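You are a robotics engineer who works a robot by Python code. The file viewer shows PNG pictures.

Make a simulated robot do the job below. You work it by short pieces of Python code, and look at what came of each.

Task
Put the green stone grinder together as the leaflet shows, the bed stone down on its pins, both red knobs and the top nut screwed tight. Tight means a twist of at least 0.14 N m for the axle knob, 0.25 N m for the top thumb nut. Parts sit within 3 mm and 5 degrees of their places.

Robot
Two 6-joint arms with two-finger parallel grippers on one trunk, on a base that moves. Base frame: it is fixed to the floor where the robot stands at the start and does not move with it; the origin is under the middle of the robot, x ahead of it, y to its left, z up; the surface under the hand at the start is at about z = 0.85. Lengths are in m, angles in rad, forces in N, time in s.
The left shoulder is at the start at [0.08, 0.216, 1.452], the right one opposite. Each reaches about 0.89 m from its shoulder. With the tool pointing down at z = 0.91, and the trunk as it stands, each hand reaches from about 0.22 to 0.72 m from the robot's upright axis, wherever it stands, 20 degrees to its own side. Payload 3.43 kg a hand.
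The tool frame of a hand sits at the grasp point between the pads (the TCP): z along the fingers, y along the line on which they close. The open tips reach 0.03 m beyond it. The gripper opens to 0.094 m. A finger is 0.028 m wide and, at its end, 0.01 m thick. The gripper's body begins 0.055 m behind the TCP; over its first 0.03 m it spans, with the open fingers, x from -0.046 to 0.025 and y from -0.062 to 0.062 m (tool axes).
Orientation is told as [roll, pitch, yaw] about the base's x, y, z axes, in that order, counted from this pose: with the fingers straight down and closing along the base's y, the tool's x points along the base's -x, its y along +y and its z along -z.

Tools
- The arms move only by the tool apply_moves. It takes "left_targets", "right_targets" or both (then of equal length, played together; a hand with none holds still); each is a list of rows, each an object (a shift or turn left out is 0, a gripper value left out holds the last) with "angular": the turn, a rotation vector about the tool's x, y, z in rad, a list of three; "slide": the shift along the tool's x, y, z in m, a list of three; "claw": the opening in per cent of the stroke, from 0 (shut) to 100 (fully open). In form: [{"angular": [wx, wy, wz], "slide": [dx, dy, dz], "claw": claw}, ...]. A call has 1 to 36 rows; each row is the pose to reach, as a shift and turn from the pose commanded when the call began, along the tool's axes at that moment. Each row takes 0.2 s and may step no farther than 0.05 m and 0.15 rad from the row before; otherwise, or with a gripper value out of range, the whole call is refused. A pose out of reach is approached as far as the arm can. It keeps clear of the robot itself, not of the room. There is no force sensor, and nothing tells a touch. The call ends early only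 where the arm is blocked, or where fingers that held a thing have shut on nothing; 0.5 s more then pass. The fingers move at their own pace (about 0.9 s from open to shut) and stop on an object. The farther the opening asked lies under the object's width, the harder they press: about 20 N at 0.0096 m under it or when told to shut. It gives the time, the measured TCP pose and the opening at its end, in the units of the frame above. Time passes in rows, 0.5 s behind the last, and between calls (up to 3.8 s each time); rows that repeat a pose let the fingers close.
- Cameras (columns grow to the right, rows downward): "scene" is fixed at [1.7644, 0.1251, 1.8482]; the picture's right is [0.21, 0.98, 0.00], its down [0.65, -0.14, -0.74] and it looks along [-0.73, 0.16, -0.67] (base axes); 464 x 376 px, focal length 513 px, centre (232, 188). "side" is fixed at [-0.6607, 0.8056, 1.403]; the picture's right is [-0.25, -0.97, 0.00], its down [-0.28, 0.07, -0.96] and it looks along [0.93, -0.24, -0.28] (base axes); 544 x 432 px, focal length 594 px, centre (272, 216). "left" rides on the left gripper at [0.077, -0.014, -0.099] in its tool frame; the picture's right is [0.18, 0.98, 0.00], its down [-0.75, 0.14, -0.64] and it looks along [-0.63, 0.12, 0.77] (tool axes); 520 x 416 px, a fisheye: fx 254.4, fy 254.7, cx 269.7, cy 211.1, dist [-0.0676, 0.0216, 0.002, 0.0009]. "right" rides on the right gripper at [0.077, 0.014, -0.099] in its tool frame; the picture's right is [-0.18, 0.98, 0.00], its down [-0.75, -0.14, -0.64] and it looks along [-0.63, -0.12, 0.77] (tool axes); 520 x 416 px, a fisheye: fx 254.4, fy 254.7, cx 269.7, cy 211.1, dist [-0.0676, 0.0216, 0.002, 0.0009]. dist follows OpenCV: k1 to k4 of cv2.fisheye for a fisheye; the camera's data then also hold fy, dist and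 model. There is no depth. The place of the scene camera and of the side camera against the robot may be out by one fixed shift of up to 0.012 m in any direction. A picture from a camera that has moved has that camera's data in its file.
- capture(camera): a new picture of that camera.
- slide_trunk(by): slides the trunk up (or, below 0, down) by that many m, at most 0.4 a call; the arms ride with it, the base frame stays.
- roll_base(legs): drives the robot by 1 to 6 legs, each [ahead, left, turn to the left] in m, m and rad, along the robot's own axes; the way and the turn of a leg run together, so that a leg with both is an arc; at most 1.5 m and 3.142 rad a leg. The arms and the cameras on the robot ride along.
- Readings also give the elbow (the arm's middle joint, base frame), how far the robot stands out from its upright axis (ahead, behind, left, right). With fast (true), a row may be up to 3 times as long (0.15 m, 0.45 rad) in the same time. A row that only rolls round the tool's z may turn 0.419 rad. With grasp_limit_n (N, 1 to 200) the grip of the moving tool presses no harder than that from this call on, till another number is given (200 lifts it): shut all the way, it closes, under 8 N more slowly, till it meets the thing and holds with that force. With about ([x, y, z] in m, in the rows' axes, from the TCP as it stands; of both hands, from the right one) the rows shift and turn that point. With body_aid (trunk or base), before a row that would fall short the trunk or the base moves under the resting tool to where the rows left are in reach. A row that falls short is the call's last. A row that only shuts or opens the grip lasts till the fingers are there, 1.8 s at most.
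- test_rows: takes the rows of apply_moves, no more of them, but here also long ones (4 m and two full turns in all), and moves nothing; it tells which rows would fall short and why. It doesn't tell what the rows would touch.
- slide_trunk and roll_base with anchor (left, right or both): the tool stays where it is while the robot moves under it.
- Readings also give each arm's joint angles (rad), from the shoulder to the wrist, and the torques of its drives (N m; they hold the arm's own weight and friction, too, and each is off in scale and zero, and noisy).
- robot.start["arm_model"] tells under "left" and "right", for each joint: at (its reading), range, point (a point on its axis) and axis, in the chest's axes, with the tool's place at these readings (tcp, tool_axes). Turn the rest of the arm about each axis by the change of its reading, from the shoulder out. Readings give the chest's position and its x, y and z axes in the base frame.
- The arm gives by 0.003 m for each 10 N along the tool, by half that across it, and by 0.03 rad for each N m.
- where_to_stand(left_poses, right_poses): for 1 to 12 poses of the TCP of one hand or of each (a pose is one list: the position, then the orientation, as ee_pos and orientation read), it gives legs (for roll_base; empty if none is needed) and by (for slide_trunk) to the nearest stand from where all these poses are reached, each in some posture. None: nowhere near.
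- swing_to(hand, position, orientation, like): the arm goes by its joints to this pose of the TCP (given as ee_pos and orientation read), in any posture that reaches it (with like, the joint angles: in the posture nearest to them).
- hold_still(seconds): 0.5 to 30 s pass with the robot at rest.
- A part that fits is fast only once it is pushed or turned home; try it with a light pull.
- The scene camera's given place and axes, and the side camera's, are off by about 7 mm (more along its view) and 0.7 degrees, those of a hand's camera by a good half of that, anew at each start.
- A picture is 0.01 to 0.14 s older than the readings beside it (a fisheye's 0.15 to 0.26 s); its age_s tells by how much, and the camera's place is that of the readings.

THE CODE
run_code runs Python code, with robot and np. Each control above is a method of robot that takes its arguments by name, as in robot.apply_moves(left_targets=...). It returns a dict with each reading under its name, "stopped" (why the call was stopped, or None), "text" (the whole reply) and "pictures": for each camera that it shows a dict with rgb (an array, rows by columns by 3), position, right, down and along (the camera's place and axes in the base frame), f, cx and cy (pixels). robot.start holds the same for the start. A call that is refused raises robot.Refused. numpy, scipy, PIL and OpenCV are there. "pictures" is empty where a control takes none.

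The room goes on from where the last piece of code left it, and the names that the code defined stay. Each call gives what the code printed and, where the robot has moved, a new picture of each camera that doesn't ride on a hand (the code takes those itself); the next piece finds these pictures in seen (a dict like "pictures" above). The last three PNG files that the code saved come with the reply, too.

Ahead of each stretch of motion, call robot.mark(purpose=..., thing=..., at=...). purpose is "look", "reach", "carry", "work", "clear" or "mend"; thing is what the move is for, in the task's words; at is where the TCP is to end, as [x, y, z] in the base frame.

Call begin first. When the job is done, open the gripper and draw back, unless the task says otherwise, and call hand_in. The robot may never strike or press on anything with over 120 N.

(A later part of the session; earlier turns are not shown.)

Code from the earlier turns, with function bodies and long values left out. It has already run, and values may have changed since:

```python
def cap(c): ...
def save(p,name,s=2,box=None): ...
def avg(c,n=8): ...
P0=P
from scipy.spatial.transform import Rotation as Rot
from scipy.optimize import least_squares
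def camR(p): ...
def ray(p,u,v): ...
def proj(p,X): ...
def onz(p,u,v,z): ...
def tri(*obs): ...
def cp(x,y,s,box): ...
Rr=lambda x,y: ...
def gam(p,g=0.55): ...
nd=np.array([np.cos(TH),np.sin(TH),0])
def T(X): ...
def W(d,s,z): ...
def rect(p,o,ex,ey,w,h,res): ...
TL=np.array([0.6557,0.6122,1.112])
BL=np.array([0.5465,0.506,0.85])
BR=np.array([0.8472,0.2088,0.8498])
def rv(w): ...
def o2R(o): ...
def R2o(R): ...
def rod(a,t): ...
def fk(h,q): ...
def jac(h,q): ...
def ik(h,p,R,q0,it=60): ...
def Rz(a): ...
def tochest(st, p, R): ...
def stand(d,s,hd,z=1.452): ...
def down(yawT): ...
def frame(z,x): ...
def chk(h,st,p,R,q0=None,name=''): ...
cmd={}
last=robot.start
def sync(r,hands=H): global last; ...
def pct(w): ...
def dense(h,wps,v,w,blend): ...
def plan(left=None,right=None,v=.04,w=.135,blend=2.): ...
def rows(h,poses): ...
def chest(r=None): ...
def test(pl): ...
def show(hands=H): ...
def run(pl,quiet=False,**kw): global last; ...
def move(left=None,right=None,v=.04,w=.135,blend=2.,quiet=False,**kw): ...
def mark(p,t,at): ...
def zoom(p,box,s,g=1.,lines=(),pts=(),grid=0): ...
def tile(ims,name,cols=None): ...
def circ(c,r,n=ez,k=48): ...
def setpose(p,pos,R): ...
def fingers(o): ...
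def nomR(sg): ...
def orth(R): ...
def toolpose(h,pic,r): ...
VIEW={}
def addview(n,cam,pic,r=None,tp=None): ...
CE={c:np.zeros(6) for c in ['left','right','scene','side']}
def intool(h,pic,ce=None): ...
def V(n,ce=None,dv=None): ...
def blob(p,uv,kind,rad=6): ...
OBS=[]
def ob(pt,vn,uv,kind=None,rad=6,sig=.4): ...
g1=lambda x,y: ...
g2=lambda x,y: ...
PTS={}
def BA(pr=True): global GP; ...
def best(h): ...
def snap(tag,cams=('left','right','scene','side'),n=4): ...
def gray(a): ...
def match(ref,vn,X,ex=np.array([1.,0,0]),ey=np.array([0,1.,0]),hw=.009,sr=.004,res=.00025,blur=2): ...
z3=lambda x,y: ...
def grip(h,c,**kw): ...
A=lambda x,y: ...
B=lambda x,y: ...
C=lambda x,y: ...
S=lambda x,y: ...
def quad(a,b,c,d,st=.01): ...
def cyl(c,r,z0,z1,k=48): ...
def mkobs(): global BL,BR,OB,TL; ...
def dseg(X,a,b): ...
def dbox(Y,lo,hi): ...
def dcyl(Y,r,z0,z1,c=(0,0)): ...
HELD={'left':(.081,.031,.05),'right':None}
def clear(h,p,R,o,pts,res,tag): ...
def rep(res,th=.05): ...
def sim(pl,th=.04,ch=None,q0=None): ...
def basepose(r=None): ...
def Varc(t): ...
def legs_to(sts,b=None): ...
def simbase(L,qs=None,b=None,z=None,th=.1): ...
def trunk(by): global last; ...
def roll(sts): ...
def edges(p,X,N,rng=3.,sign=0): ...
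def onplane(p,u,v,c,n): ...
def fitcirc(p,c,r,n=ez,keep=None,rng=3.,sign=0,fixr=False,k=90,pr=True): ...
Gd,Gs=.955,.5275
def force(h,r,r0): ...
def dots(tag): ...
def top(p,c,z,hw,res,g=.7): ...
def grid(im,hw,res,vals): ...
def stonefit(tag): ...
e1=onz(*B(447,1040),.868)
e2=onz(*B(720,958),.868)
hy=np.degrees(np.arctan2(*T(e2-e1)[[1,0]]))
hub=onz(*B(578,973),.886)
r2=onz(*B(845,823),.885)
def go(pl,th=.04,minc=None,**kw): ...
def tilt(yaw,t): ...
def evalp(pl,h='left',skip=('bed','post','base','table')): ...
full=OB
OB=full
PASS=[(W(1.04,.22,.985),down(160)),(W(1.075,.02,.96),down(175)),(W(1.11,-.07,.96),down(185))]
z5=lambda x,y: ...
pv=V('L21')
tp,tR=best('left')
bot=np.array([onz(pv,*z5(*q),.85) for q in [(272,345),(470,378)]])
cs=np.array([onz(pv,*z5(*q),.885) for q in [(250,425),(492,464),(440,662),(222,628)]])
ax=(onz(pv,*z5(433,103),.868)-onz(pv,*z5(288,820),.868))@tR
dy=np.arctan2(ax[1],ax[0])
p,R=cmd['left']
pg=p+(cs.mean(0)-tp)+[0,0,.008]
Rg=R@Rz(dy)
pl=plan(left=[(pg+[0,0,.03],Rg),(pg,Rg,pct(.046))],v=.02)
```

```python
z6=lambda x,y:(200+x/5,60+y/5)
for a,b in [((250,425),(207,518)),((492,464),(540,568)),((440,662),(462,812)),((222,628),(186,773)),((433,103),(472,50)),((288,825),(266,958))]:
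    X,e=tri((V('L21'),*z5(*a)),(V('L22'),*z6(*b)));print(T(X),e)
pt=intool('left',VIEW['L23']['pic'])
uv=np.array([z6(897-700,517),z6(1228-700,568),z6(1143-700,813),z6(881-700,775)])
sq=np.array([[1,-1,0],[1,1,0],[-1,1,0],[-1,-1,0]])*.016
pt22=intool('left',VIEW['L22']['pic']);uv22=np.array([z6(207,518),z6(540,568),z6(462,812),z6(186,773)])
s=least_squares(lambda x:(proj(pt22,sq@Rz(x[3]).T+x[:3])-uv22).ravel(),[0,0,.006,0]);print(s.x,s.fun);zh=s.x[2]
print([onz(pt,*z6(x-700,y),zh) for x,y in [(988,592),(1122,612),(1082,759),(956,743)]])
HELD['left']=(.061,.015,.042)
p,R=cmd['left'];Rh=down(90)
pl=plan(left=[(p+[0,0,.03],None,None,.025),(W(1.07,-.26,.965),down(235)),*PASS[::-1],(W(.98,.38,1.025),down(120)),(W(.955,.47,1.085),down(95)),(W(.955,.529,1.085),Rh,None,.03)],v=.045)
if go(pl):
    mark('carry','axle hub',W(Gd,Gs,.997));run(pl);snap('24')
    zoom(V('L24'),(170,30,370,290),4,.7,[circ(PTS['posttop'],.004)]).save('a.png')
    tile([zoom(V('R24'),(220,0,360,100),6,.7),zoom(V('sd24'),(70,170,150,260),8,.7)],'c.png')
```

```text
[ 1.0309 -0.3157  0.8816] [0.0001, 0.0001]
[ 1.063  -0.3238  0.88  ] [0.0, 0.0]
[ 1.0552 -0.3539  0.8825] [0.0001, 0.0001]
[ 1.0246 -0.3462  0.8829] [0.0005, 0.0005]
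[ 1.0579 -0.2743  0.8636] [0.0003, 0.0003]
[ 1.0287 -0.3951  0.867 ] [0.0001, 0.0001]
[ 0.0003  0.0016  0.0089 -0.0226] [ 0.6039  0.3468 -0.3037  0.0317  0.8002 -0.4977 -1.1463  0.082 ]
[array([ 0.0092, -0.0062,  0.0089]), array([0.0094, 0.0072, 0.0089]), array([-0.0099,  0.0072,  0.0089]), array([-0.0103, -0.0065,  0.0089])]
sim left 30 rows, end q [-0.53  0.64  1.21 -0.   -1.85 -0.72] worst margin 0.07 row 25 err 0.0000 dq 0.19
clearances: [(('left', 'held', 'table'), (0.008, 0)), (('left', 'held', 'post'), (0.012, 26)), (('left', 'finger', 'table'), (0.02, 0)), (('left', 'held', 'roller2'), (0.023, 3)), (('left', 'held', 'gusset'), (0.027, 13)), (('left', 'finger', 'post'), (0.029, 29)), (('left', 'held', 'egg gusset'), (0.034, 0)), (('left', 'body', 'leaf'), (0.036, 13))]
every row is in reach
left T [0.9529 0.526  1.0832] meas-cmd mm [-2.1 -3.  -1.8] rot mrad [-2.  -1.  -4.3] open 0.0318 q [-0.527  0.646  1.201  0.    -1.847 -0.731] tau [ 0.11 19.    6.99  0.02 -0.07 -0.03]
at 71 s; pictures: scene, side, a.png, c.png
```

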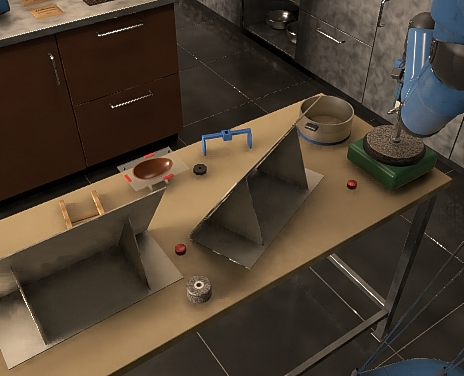

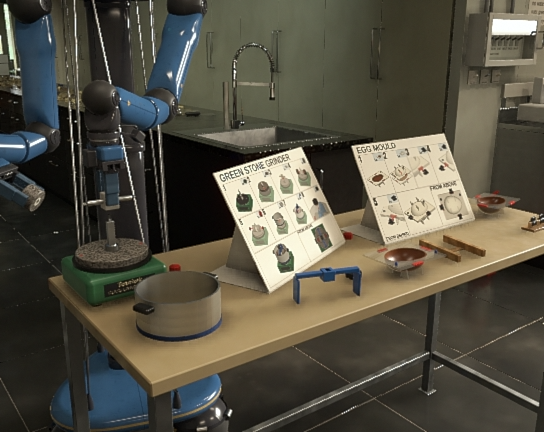

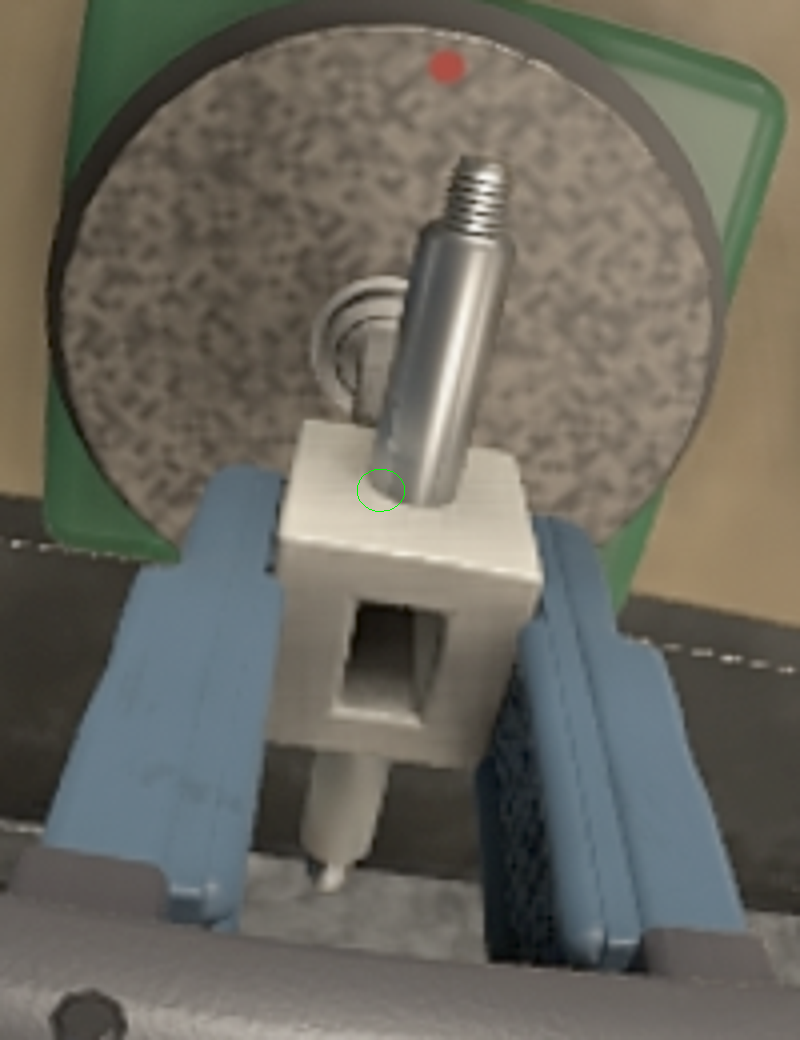

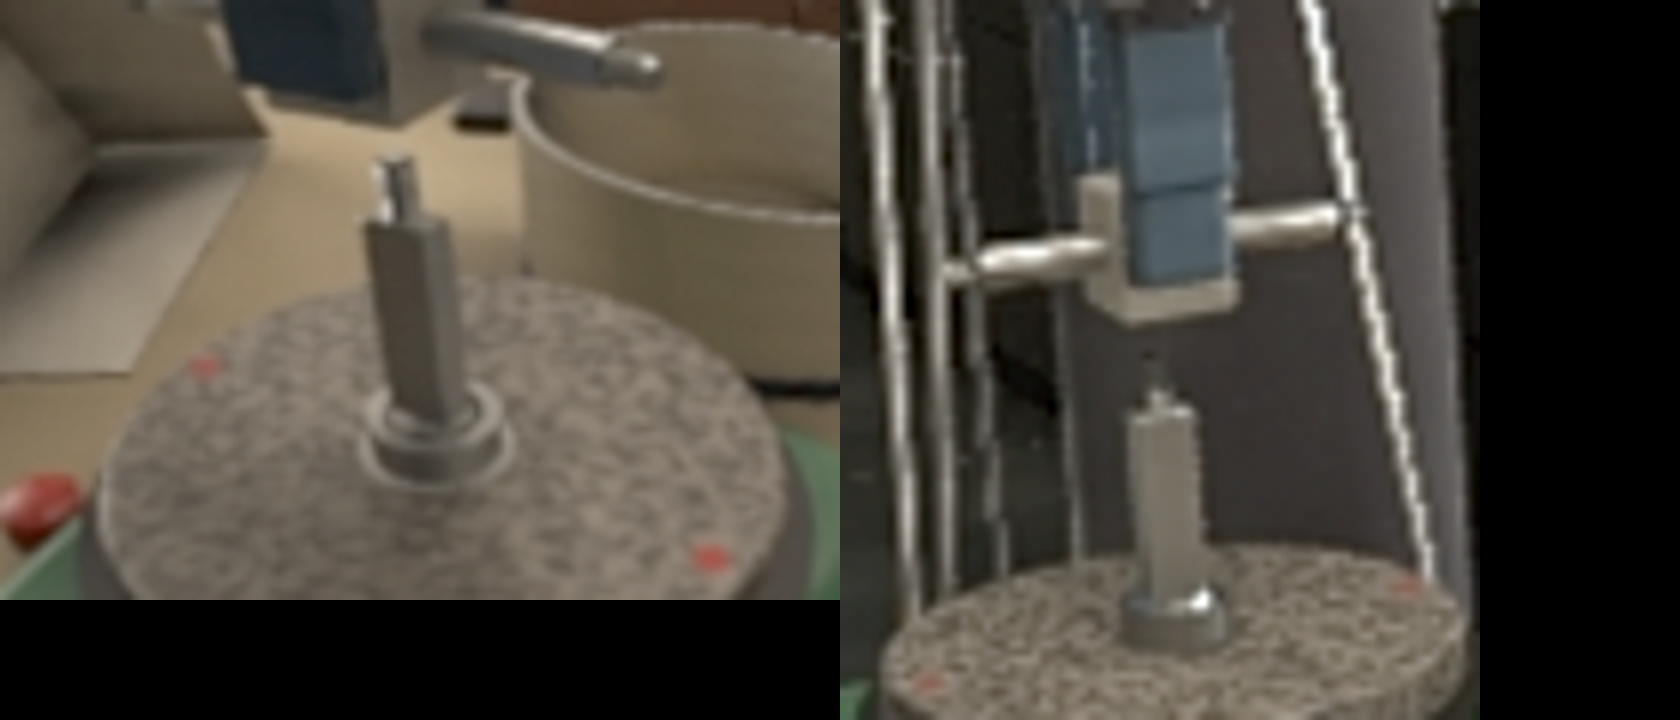

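```python
def withpic(vn,pn): v=V(vn);v['rgb']=VIEW[pn]['pic']['rgb'];return v
ZS=.9436;pR15=withpic('R15','R24');k=0
for rr in (.04,.066):
  for a in np.radians(np.arange(0,360,30)):
    X=W(Gd+rr*np.cos(a),Gs+rr*np.sin(a),ZS);n=f'_b{k}';k+=1;ms=[]
    for vn,pv in [('L20',V('L20')),('R15',pR15)]:
        uv,sc_=match('L24',pv,X,blur=3)
        if sc_>.8: ms.append((vn,uv))
    if ms:
        ob(n,'L24',proj(V('L24'),X)[0],sig=.2)
        for vn,uv in ms:ob(n,vn,uv,sig=.2)
print([(v,sum(o[1]==v and o[0][:2]=='_b' for o in OBS)) for v in ('L24','L20','R15')])
for n,s_ in (('dA',-.072),('dB',.072)):
    X=W(Gd,Gs+s_,ZS)
    ob(n,'R15',blob(pR15,proj(pR15,X)[0],'red',6),sig=.25);ob(n,'L20',proj(V('L20'),X)[0],'red',10,sig=.25)
ob('dA','L24',proj(V('L24'),W(Gd,Gs-.072,ZS))[0],'red',8,sig=.25)
ob('tip24','L24',(170+327/4,30+886/4),sig=.5);ob('tip24','R15',(220+655/6,70/6),sig=.5)
BA(False)
for n in ['dA','dB','pin1','pin2','posttop','disc','tip24']:print(n,T(PTS[n]),[(o[1],round(float(np.linalg.norm(proj(V(o[1]),PTS[n])[0]-o[2])),1)) for o in OBS if o[0]==n])
print(CE['left'],CE['right'],np.array([PTS[n][2] for n in PTS if n[:2]=='_b']))
tp,tR=best('left');print(T(tp),T(Rot.from_matrix(tR@down(90).T).as_rotvec()))
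pt=intool('left',VIEW['L24']['pic']);z4=lambda x,y:(170+x/4,30+y/4)
M=np.array([[.016,-.016,-.016],[.016,.016,-.016],[-.016,.016,-.016],[-.016,-.016,-.016],[.016,-.016,.016],[.016,.016,.016],[.0615,0,0],[-.0615,0,0]])
U=np.array([z4(278,536),z4(544,578),z4(477,769),z4(266,738),z4(303,419),z4(514,453),z4(484,155),z4(327,886)])
s=least_squares(lambda x:(proj(pt,M@rv(x[3:]).T+x[:3])-U).ravel(),[0,0,.025,0,0,0]);print(s.x,s.fun)
print('hub centre',T(tp+tR@s.x[:3]))
E=[M[[0,1,2,3,0]],M[[0,4,5,1]],M[[6,7]],M[[0,1,2,3,0]]*[1,1,-1]];E=[(e@rv(s.x[3:]).T+s.x[:3])@tR.T+tp for e in E]
tile([zoom(pR15,(220,0,360,100),6,.7,E+[np.array([W(Gd,Gs,.95),W(Gd,Gs,1.045)])]),zoom(V('sd24'),(70,170,150,260),8,.7,E+[np.array([W(Gd,Gs,.95),W(Gd,Gs,1.045)])])],'c.png')
```

```text
[('L24', 14), ('L20', 7), ('R15', 13)]
dA [0.9547 0.4562 0.9443] [('R15', 0.1), ('L20', 0.1), ('L24', 0.1)]
dB [0.9549 0.6004 0.9442] [('R15', 0.1), ('L20', 0.1)]
pin1 [0.9549 0.5797 0.9338] [('sc', 0.4), ('sd', 0.3), ('R7', 1.3), ('R14', 0.3), ('R15', 0.1)]
pin2 [0.9544 0.4755 0.9331] [('sc', 0.5), ('sd', 0.2), ('R7', 0.5), ('R14', 0.0), ('R15', 0.0)]
posttop [0.9549 0.527  1.0269] [('sc', 0.4), ('R15', 0.2), ('sd', 0.5), ('L17', 0.1)]
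disc [0.9561 0.5287 0.9282] [('R15', 0.1), ('L15', 0.1), ('sc', 0.1)]
tip24 [0.953  0.5856 1.062 ] [('L24', 0.2), ('R15', 0.3)]
[-0.0013  0.0012  0.0034 -0.0007  0.0001 -0.0051] [-0.0006 -0.0004  0.0008 -0.0033 -0.0054 -0.0011] [0.9443 0.944  0.9441 0.9441 0.9442 0.9441 0.9441 0.9443 0.944  0.9441 0.944  0.9437 0.944  0.944 ]
[0.9532 0.5266 1.0838] [-0.0009 -0.0018  0.0022]
[ 0.0016  0.0001  0.0232  0.0154  0.0107 -0.0103] [ 0.2145 -0.465   0.5613 -0.9362  1.9609 -0.2291 -3.2194  0.2336 -1.1136  1.2766  0.5856  1.4048  0.2885  0.3801  0.7454 -1.6035]
hub centre [0.9532 0.525  1.0606]
at 71 s; pictures: c.png
```

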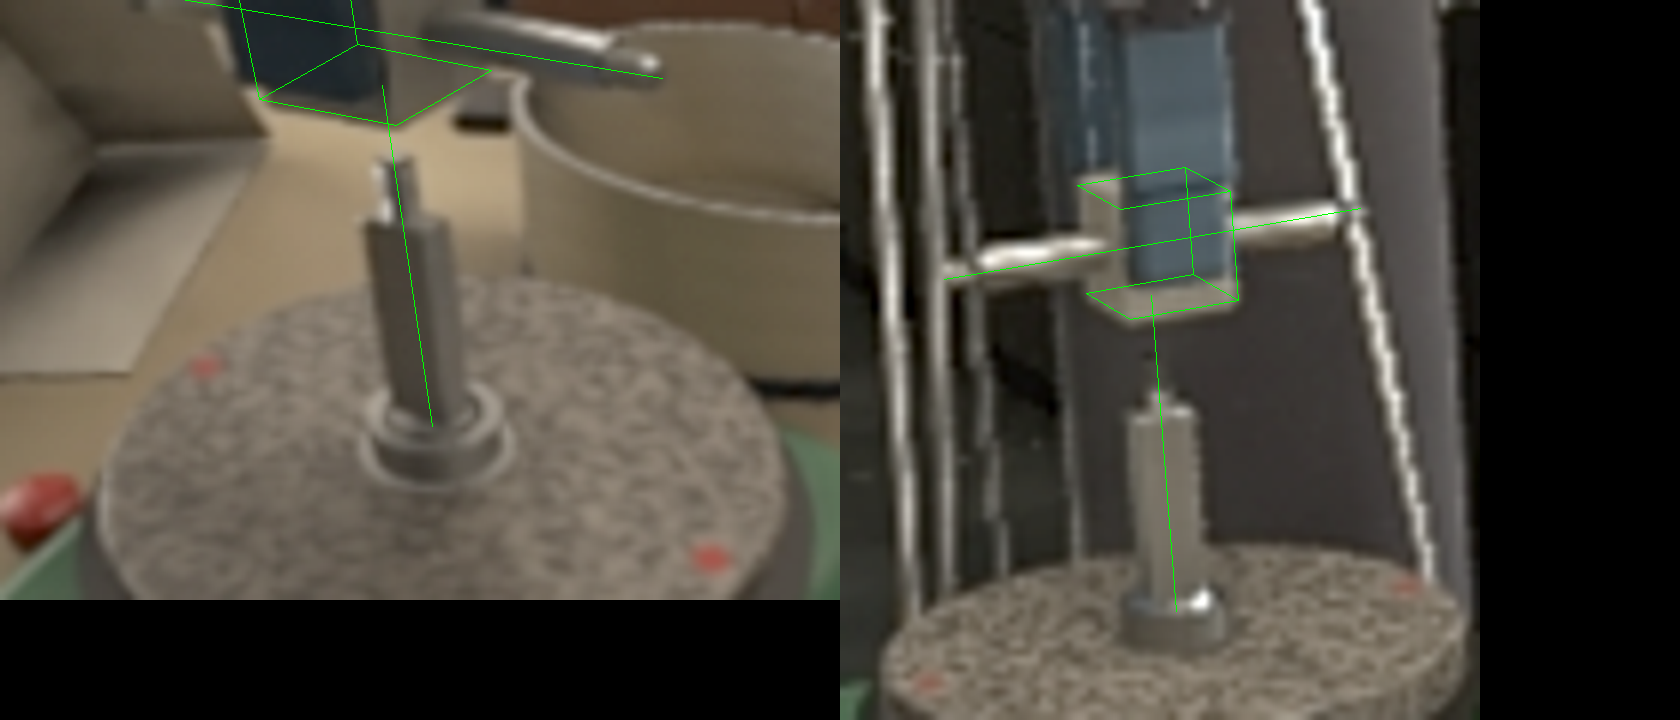

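```python
r0=last;p=cmd['left'][0]+W(.0015,.002,0)
move(left=[(p+[0,0,-.01],None,None,.01),(p+[0,0,-.042],None,None,.007)]);F=force('left',last,r0);print('F',F)
if F[2]<4:
    move(left=[(p+[0,0,-.083],None,None,.012),(p+[0,0,-.091],None,None,.004)]);print('F',force('left',last,r0))
snap('25')
zoom(V('L25'),(170,30,370,290),4,.7).save('a.png')
tile([zoom(V('R25'),(220,0,360,120),6,.7),zoom(V('sd25'),(70,190,150,280),8,.7)],'c.png')
```

```text
left T [0.9559 0.5297 1.0403] meas-cmd mm [-0.6 -1.3 -2.7] rot mrad [ 2.   2.  -1.3] open 0.0318 q [-0.534  0.627  1.1    0.    -1.723 -0.724] tau [-0.83 17.66  6.07  0.16 -1.02  0.01]
F [-4.0192  2.5437 -0.6976]
left T [0.9559 0.5294 0.9977] meas-cmd mm [-0.6 -1.6  3.7] rot mrad [ 0.   2.  -1.3] open 0.0318 q [-0.534  0.637  0.941  0.    -1.576 -0.724] tau [-0.68 14.88  4.14  0.41 -0.72 -0.06]
F [-3.2216  1.2773  5.4682]
at 75 s; pictures: scene, side, a.png, c.png
```

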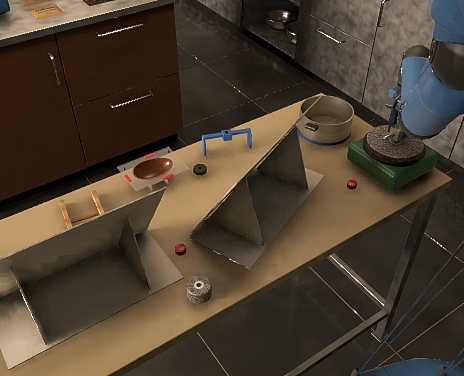

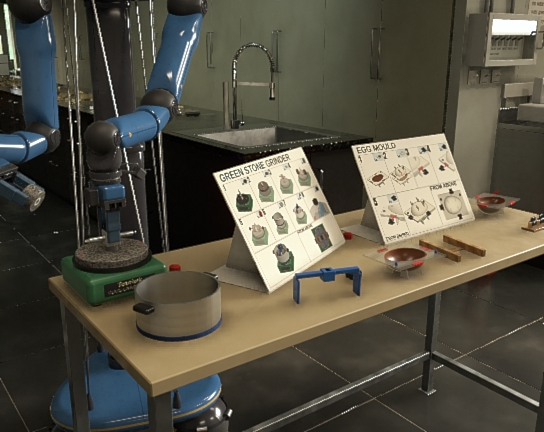

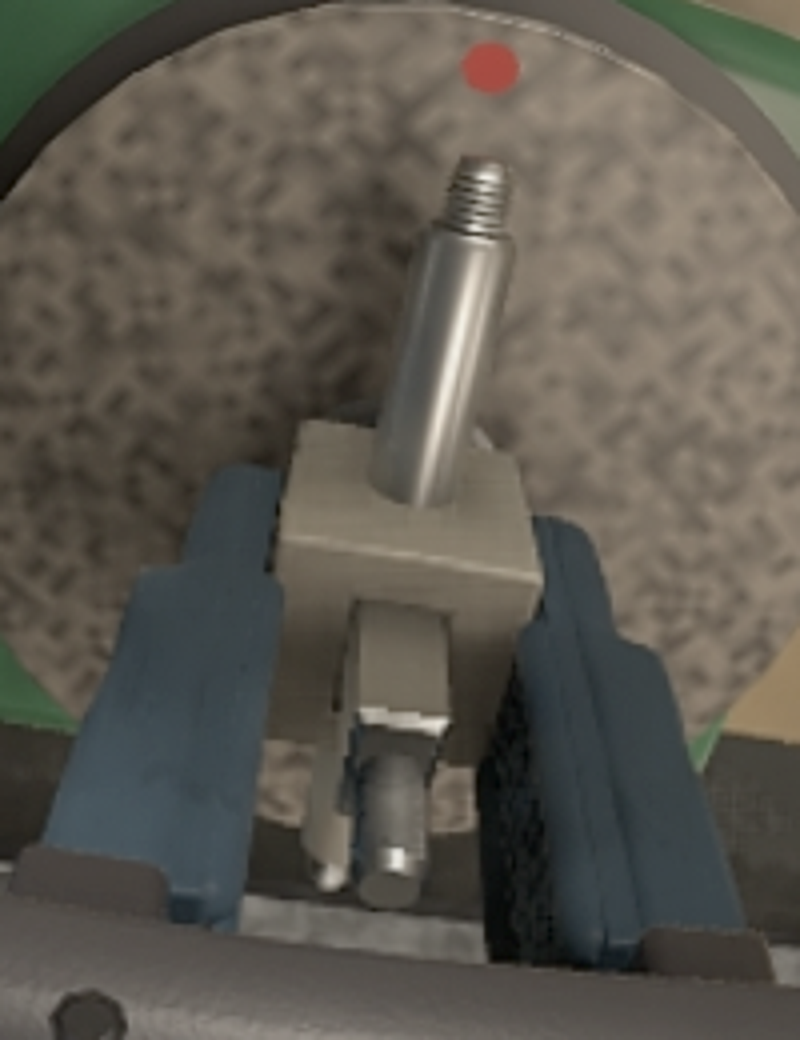

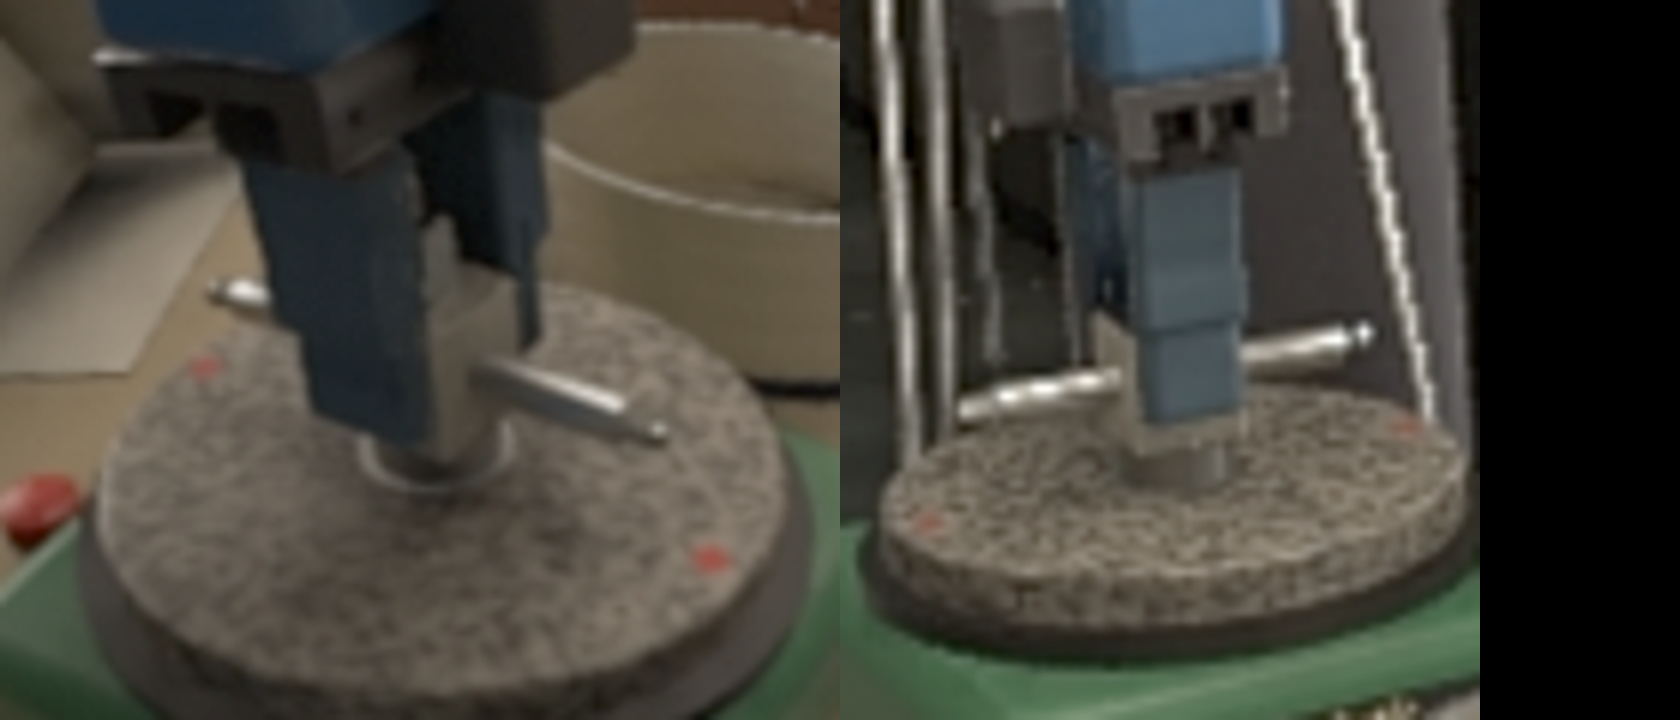

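```python
def boxl(lo,hi):
    (a,b,c),(d,e,f)=lo,hi;return [np.array(x) for x in ([[a,b,c],[d,b,c],[d,e,c],[a,e,c],[a,b,c]],[[a,b,f],[d,b,f],[d,e,f],[a,e,f],[a,b,f]],[[a,b,c],[a,b,f]],[[d,b,c],[d,b,f]],[[d,e,c],[d,e,f]],[[a,e,c],[a,e,f]])]
def handlines(h,tp,tR,pv):
    sg=-1 if h=='left' else 1
    L=boxl([-.026,-.05,-.108],[.026,.05,-.055])+boxl([-.046,-.018,-.088],[-.026,.018,-.055])+[circ([0,0,z],.036) for z in (-.12,-.14)]
    L=[l@tR.T+tp for l in L]
    for c,r in (([0,0,-.205],.041),([.088,sg*.016,-.112],.026)):
        c=tp+tR@c;n=c-pv['position'];L.append(circ(c,r,n/np.linalg.norm(n)))
    return L
v=VIEW['L0'];pv=V('sd');pv['rgb']=P0['side']['rgb'];i1=zoom(pv,(370,120,490,300),5,.7,handlines('left',v['tp'],v['tR'],pv))
pv=V('sd25');i2=zoom(pv,(70,110,160,250),6.4,.7,handlines('left',*best('left'),pv))
v=VIEW['R0'];pv=V('sc');pv['rgb']=P0['scene']['rgb'];i3=zoom(pv,(75,10,160,140),6.9,.7,handlines('right',v['tp'],v['tR'],pv))
tile([i1,i2,i3],'a.png')
```

```text
at 75 s; pictures: a.png
```

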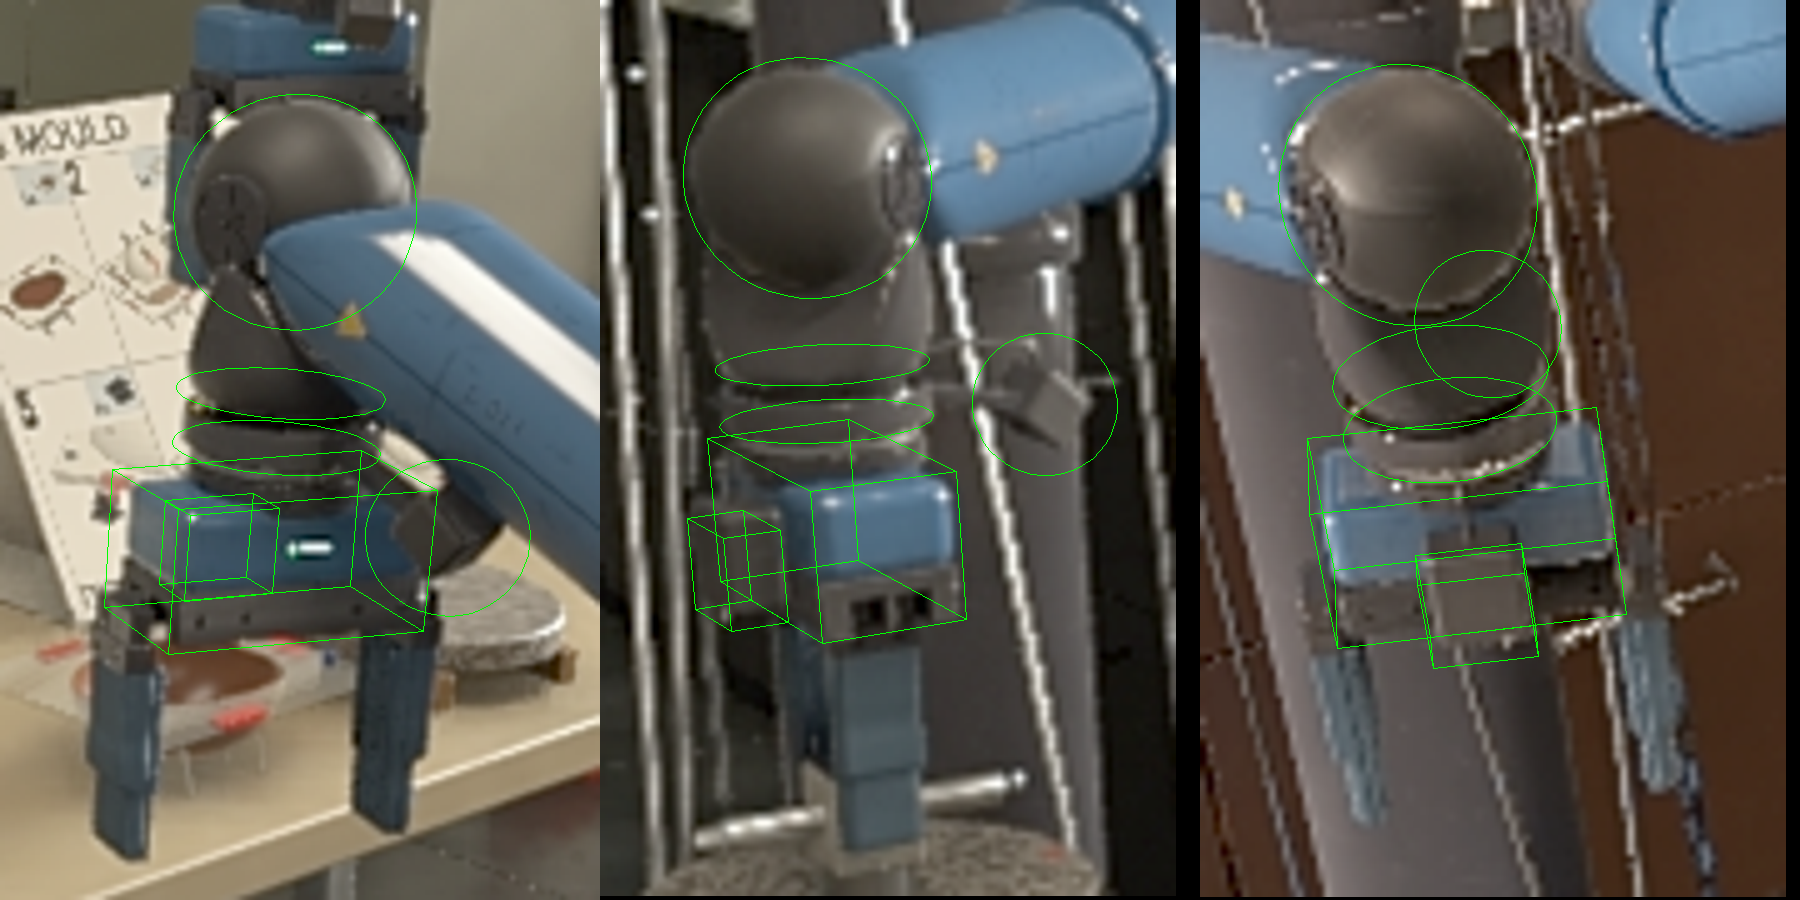

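```python
def clear(h,p,R,o,pts,res,tag):
    sg=-1 if h=='left' else 1
    for n,X in OB.items():
        Y=(X-p)@R;Ya=Y.copy();Ya[:,1]=np.abs(Ya[:,1]);wy=max(.05,o/2+.016)
        D={'upper':dseg(X,pts[1],pts[2])-.055,'fore':dseg(X,pts[2],pts[2]+.85*(pts[4]-pts[2]))-.052,'wrist':dseg(X,p-.205*R[:,2],p-.135*R[:,2])-.04,
           'body':np.minimum(dbox(Y,[-.026,-wy,-.108],[.026,wy,-.055]),dbox(Y,[-.046,-.018,-.095],[0,.018,-.055])),
           'cam':np.minimum(np.linalg.norm(Y-[.086,sg*.016,-.11],axis=1)-.023,dseg(Y,np.array([.03,0,-.13]),np.array([.08,sg*.016,-.125]))-.016),
           'finger':np.minimum(dbox(Ya,[-.014,o/2,0],[.014,o/2+.010,.03]),dbox(Ya,[-.014,o/2,-.055],[.014,o/2+.016,0.003]))}
        if HELD[h]: D['held']=dcyl(Y,*HELD[h])
        for k,d in D.items():
            m=d.min()
            if m<res.get((h,k,n),(9,))[0]: res[(h,k,n)]=(round(float(m),3),tag)
OB['hub']=np.vstack([np.linspace(W(Gd,Gs-.062,.974),W(Gd,Gs+.062,.974),30),cyl(W(Gd,Gs,0),.016,.958,.99,12)])
HELD['left']=None;p,R=cmd['left']
mark('clear','axle hub',p+[0,0,.02]+.06*R[:,0])
run({'left':[(p+W(-.0007,0,.002),R,pct(.06))]});p,R=cmd['left']
Rr2=down(240)
pl=plan(left=[(p+[0,0,.01]+.015*R[:,0],None,None,.015),(p+[0,0,.02]+.08*R[:,0],None,pct(.075),.035),*PASS,(r2+[0,0,.065],Rr2)],v=.045)
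if go(pl):
    mark('reach','roller stone (back one)',r2+[0,0,.007]);run(pl);snap('26')
    k2=onz(*B(752,638),.864);print(T(k2))
    eb=onz(*B(588,552),.85);et=onz(*B(682,338),TL[2]);TR=TL+BR-BL
    zoom(V('L26'),(0,0,520,416),2.6,.7,[circ(r2,.011),circ(k2,.013),np.linspace(eb,et,30),np.linspace(BR,TR,30)]).save('a.png')
    tile([zoom(V('R26'),(220,0,360,120),6,.7),zoom(V('sd26'),(70,190,150,280),8,.7)],'c.png')
```

```text
left T [0.9551 0.5286 0.9954] meas-cmd mm [-0.7 -2.4 -0.6] rot mrad [ 0.   2.  -1.3] open 0.0598 q [-0.534  0.635  0.942  0.    -1.574 -0.724] tau [-0.01 18.54  6.36  0.03  0.01  0.  ]
sim left 28 rows, end q [ 1.12  0.17  1.51  0.   -1.68  0.24] worst margin 0.15 row 8 err 0.0000 dq 0.17
clearances: [(('left', 'finger', 'hub'), (0.013, 0)), (('left', 'finger', 'post'), (0.021, 0)), (('left', 'finger', 'bed'), (0.024, 0)), (('left', 'body', 'post'), (0.026, 0)), (('left', 'finger', 'roller2'), (0.036, 26))]
every row is in reach
left T [ 1.0357 -0.1954  0.9472] meas-cmd mm [-1.6 -1.5 -2.8] rot mrad [ 7.2  0.5 -1.1] open 0.0755 q [ 1.121  0.178  1.497  0.005 -1.681  0.243] tau [ 0.11 10.94  6.57  0.05  0.   -0.03]
[ 0.898  -0.1651  0.864 ]
at 82 s; pictures: scene, side, a.png, c.png
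```

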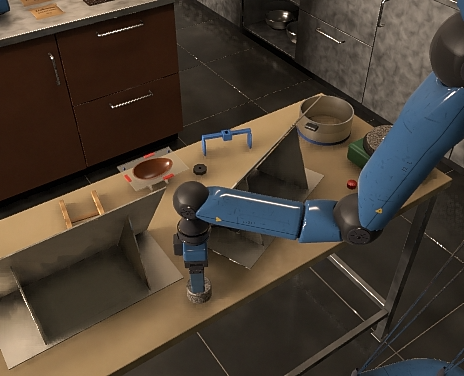

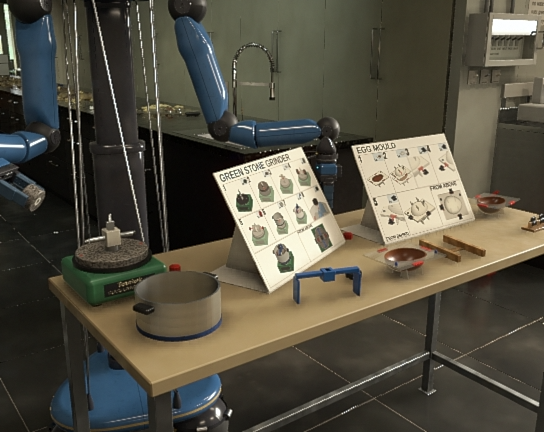

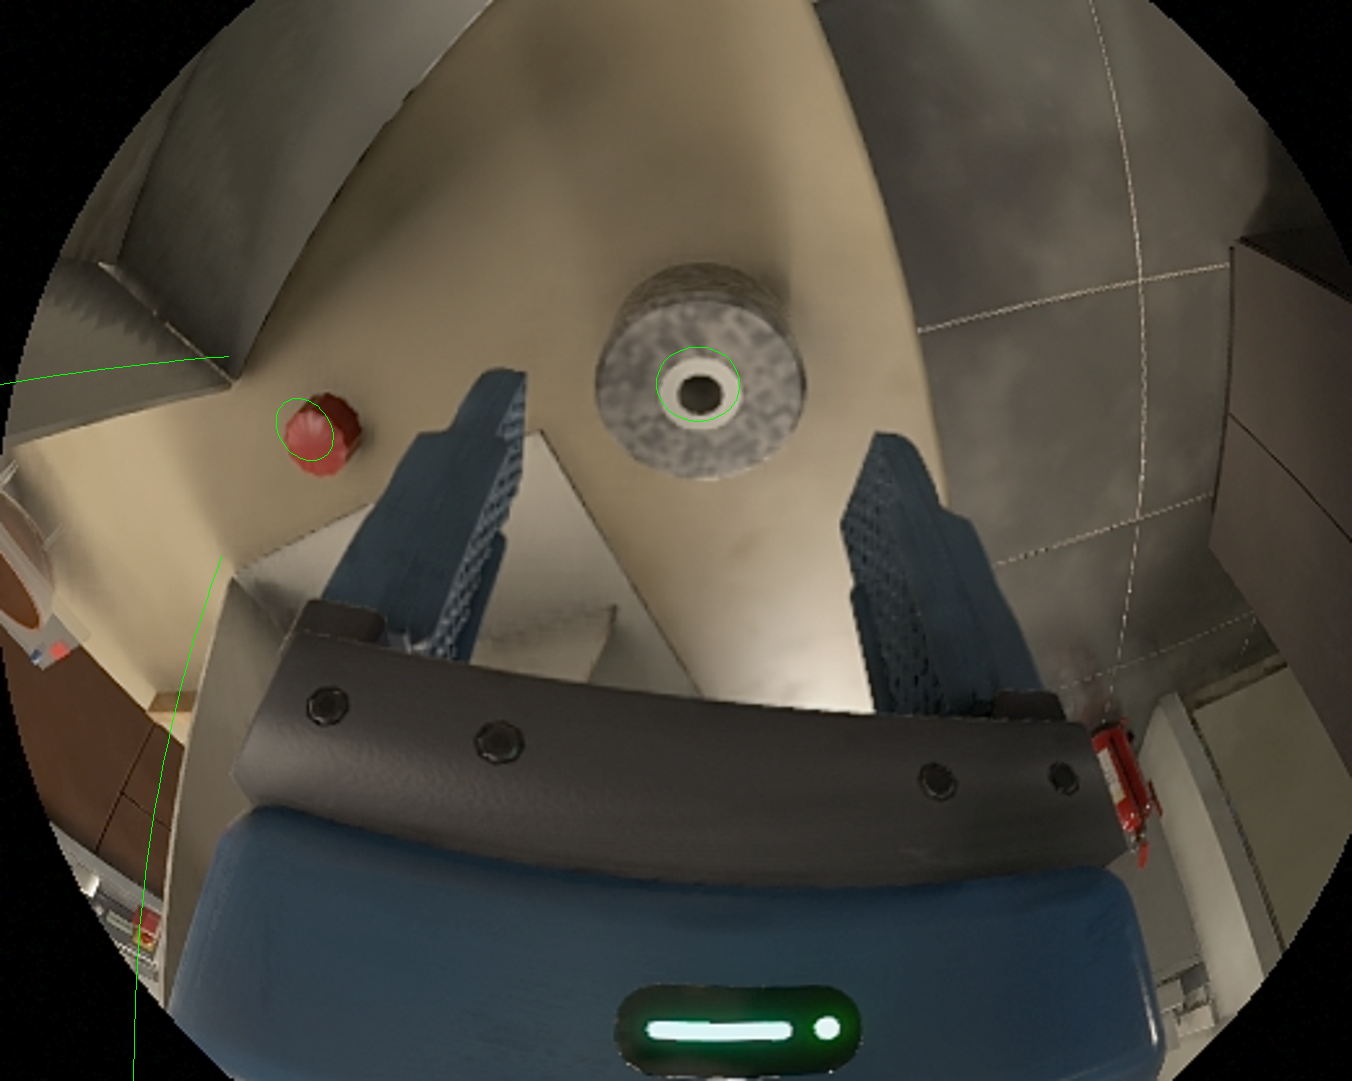

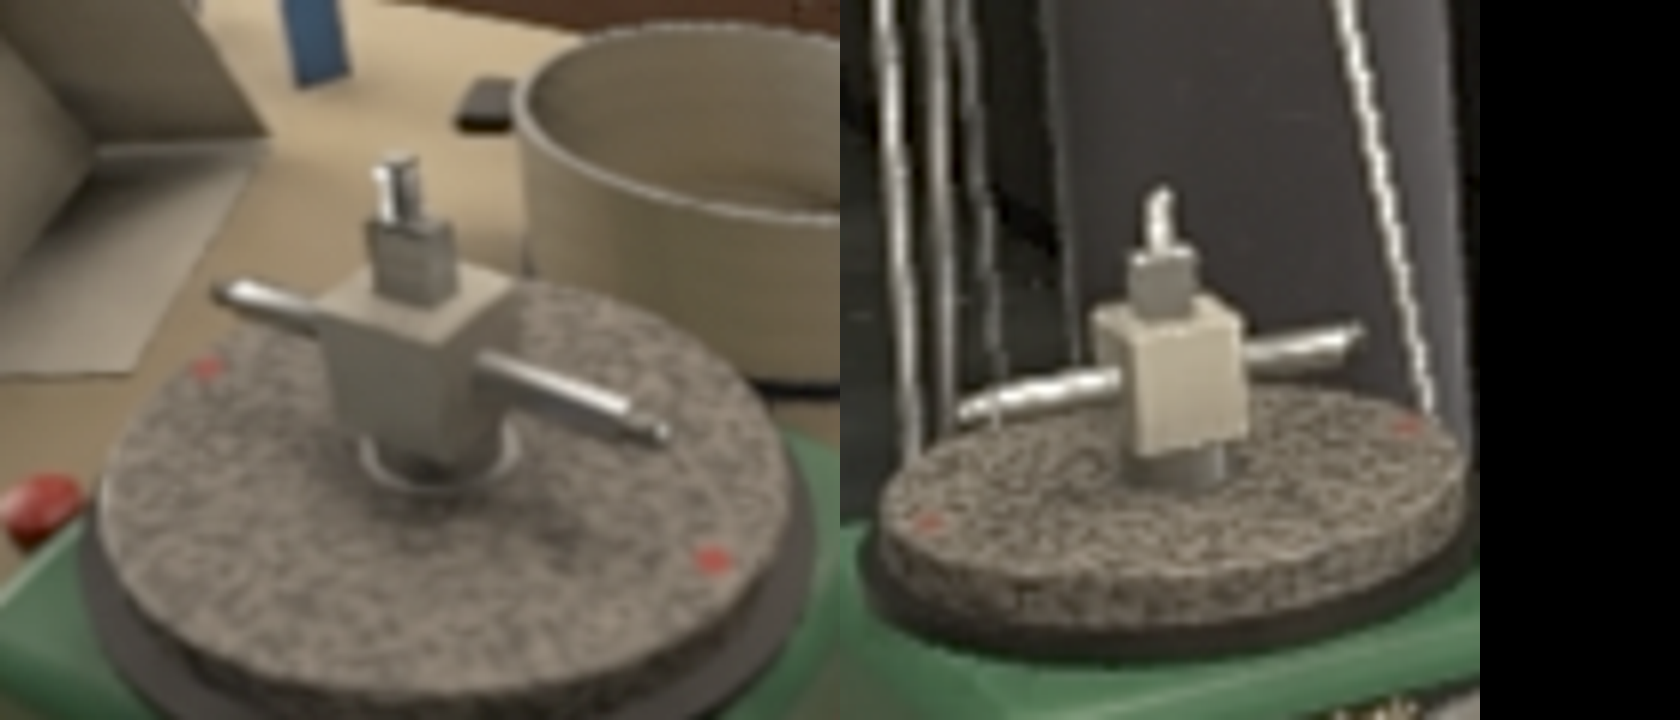

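```python
pv=V('L26');tp,tR=best('left')
c2,_=fitcirc(pv,onz(pv,269.6,151.6,.884),.011,rng=2,sign=-1);fitcirc(pv,c2,.006,rng=2,sign=1);fitcirc(pv,c2-[0,0,.002],.029,rng=3,keep=lambda u,v:v>145)
print(tri((pv,*proj(pv,c2)[0]),B(845,823)),T(tp))
p,R=cmd['left'];pg=p+(c2-tp)+[0,0,.008]
pl=plan(left=[(pg+[0,0,.04],),(pg,None,pct(.07))],v=.02)
if go(pl):
    run(pl);snap('27',('left',));grip('left',0);snap('28',('left',))
    zt=best('left')[0][2]-.884;print(zt)
    tile([zoom(intool('left',VIEW[n]['pic']),(190,110,350,250),4.5,.7,[circ([0,0,zt+.002],.029),circ([0,0,zt],.011),circ([0,0,zt+.032],.029)]) for n in ('L27','L28')],'a.png')
    zoom(V('L28'),(0,100,200,380),4,.7,[circ(k2,.013),np.linspace(eb,et,30),np.linspace(BR,TR,30)]).save('b.png')
```

```text
circle [1.0359 0.2018 0.884 ] T [ 1.0367 -0.1974  0.884 ] r 0.0110 n 91 med res 0.08 mm
  circle [1.0358 0.2016 0.884 ] T [ 1.0366 -0.1975  0.884 ] r 0.0059 n 91 med res 0.08 mm
  circle [1.0358 0.2028 0.882 ] T [ 1.037  -0.1964  0.882 ] r 0.0288 n 49 med res 0.29 mm
(array([1.0363, 0.2044, 0.8877]), [0.0009, 0.0009]) [ 1.0361 -0.1952  0.9469]
sim left 5 rows, end q [ 1.12  0.19  1.32  0.   -1.51  0.24] worst margin 0.34 row 0 err 0.0000 dq 0.07
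clearances: [(('left', 'finger', 'roller2'), (0.004, 4)), (('left', 'finger', 'table'), (0.015, 4))]
every row is in reach
left T [ 1.0365 -0.1974  0.8937] meas-cmd mm [-1.3 -1.3 -1.4] rot mrad [ 2.4  2.1 -3.1] open 0.0703 q [ 1.124  0.195  1.304  0.003 -1.499  0.236] tau [-0.39 11.28  6.27  0.05  0.06  0.01]
left T [ 1.0363 -0.1971  0.8932] meas-cmd mm [-1.5 -1.  -1.9] rot mrad [ 1.4  0.4 -3.1] open 0.0578 q [ 1.122  0.195  1.304  0.002 -1.499  0.237] tau [ 0.08 12.92  6.63  0.04 -0.03 -0.02]
0.009114291959823495
at 85 s; pictures: scene, side, a.png, b.png
```

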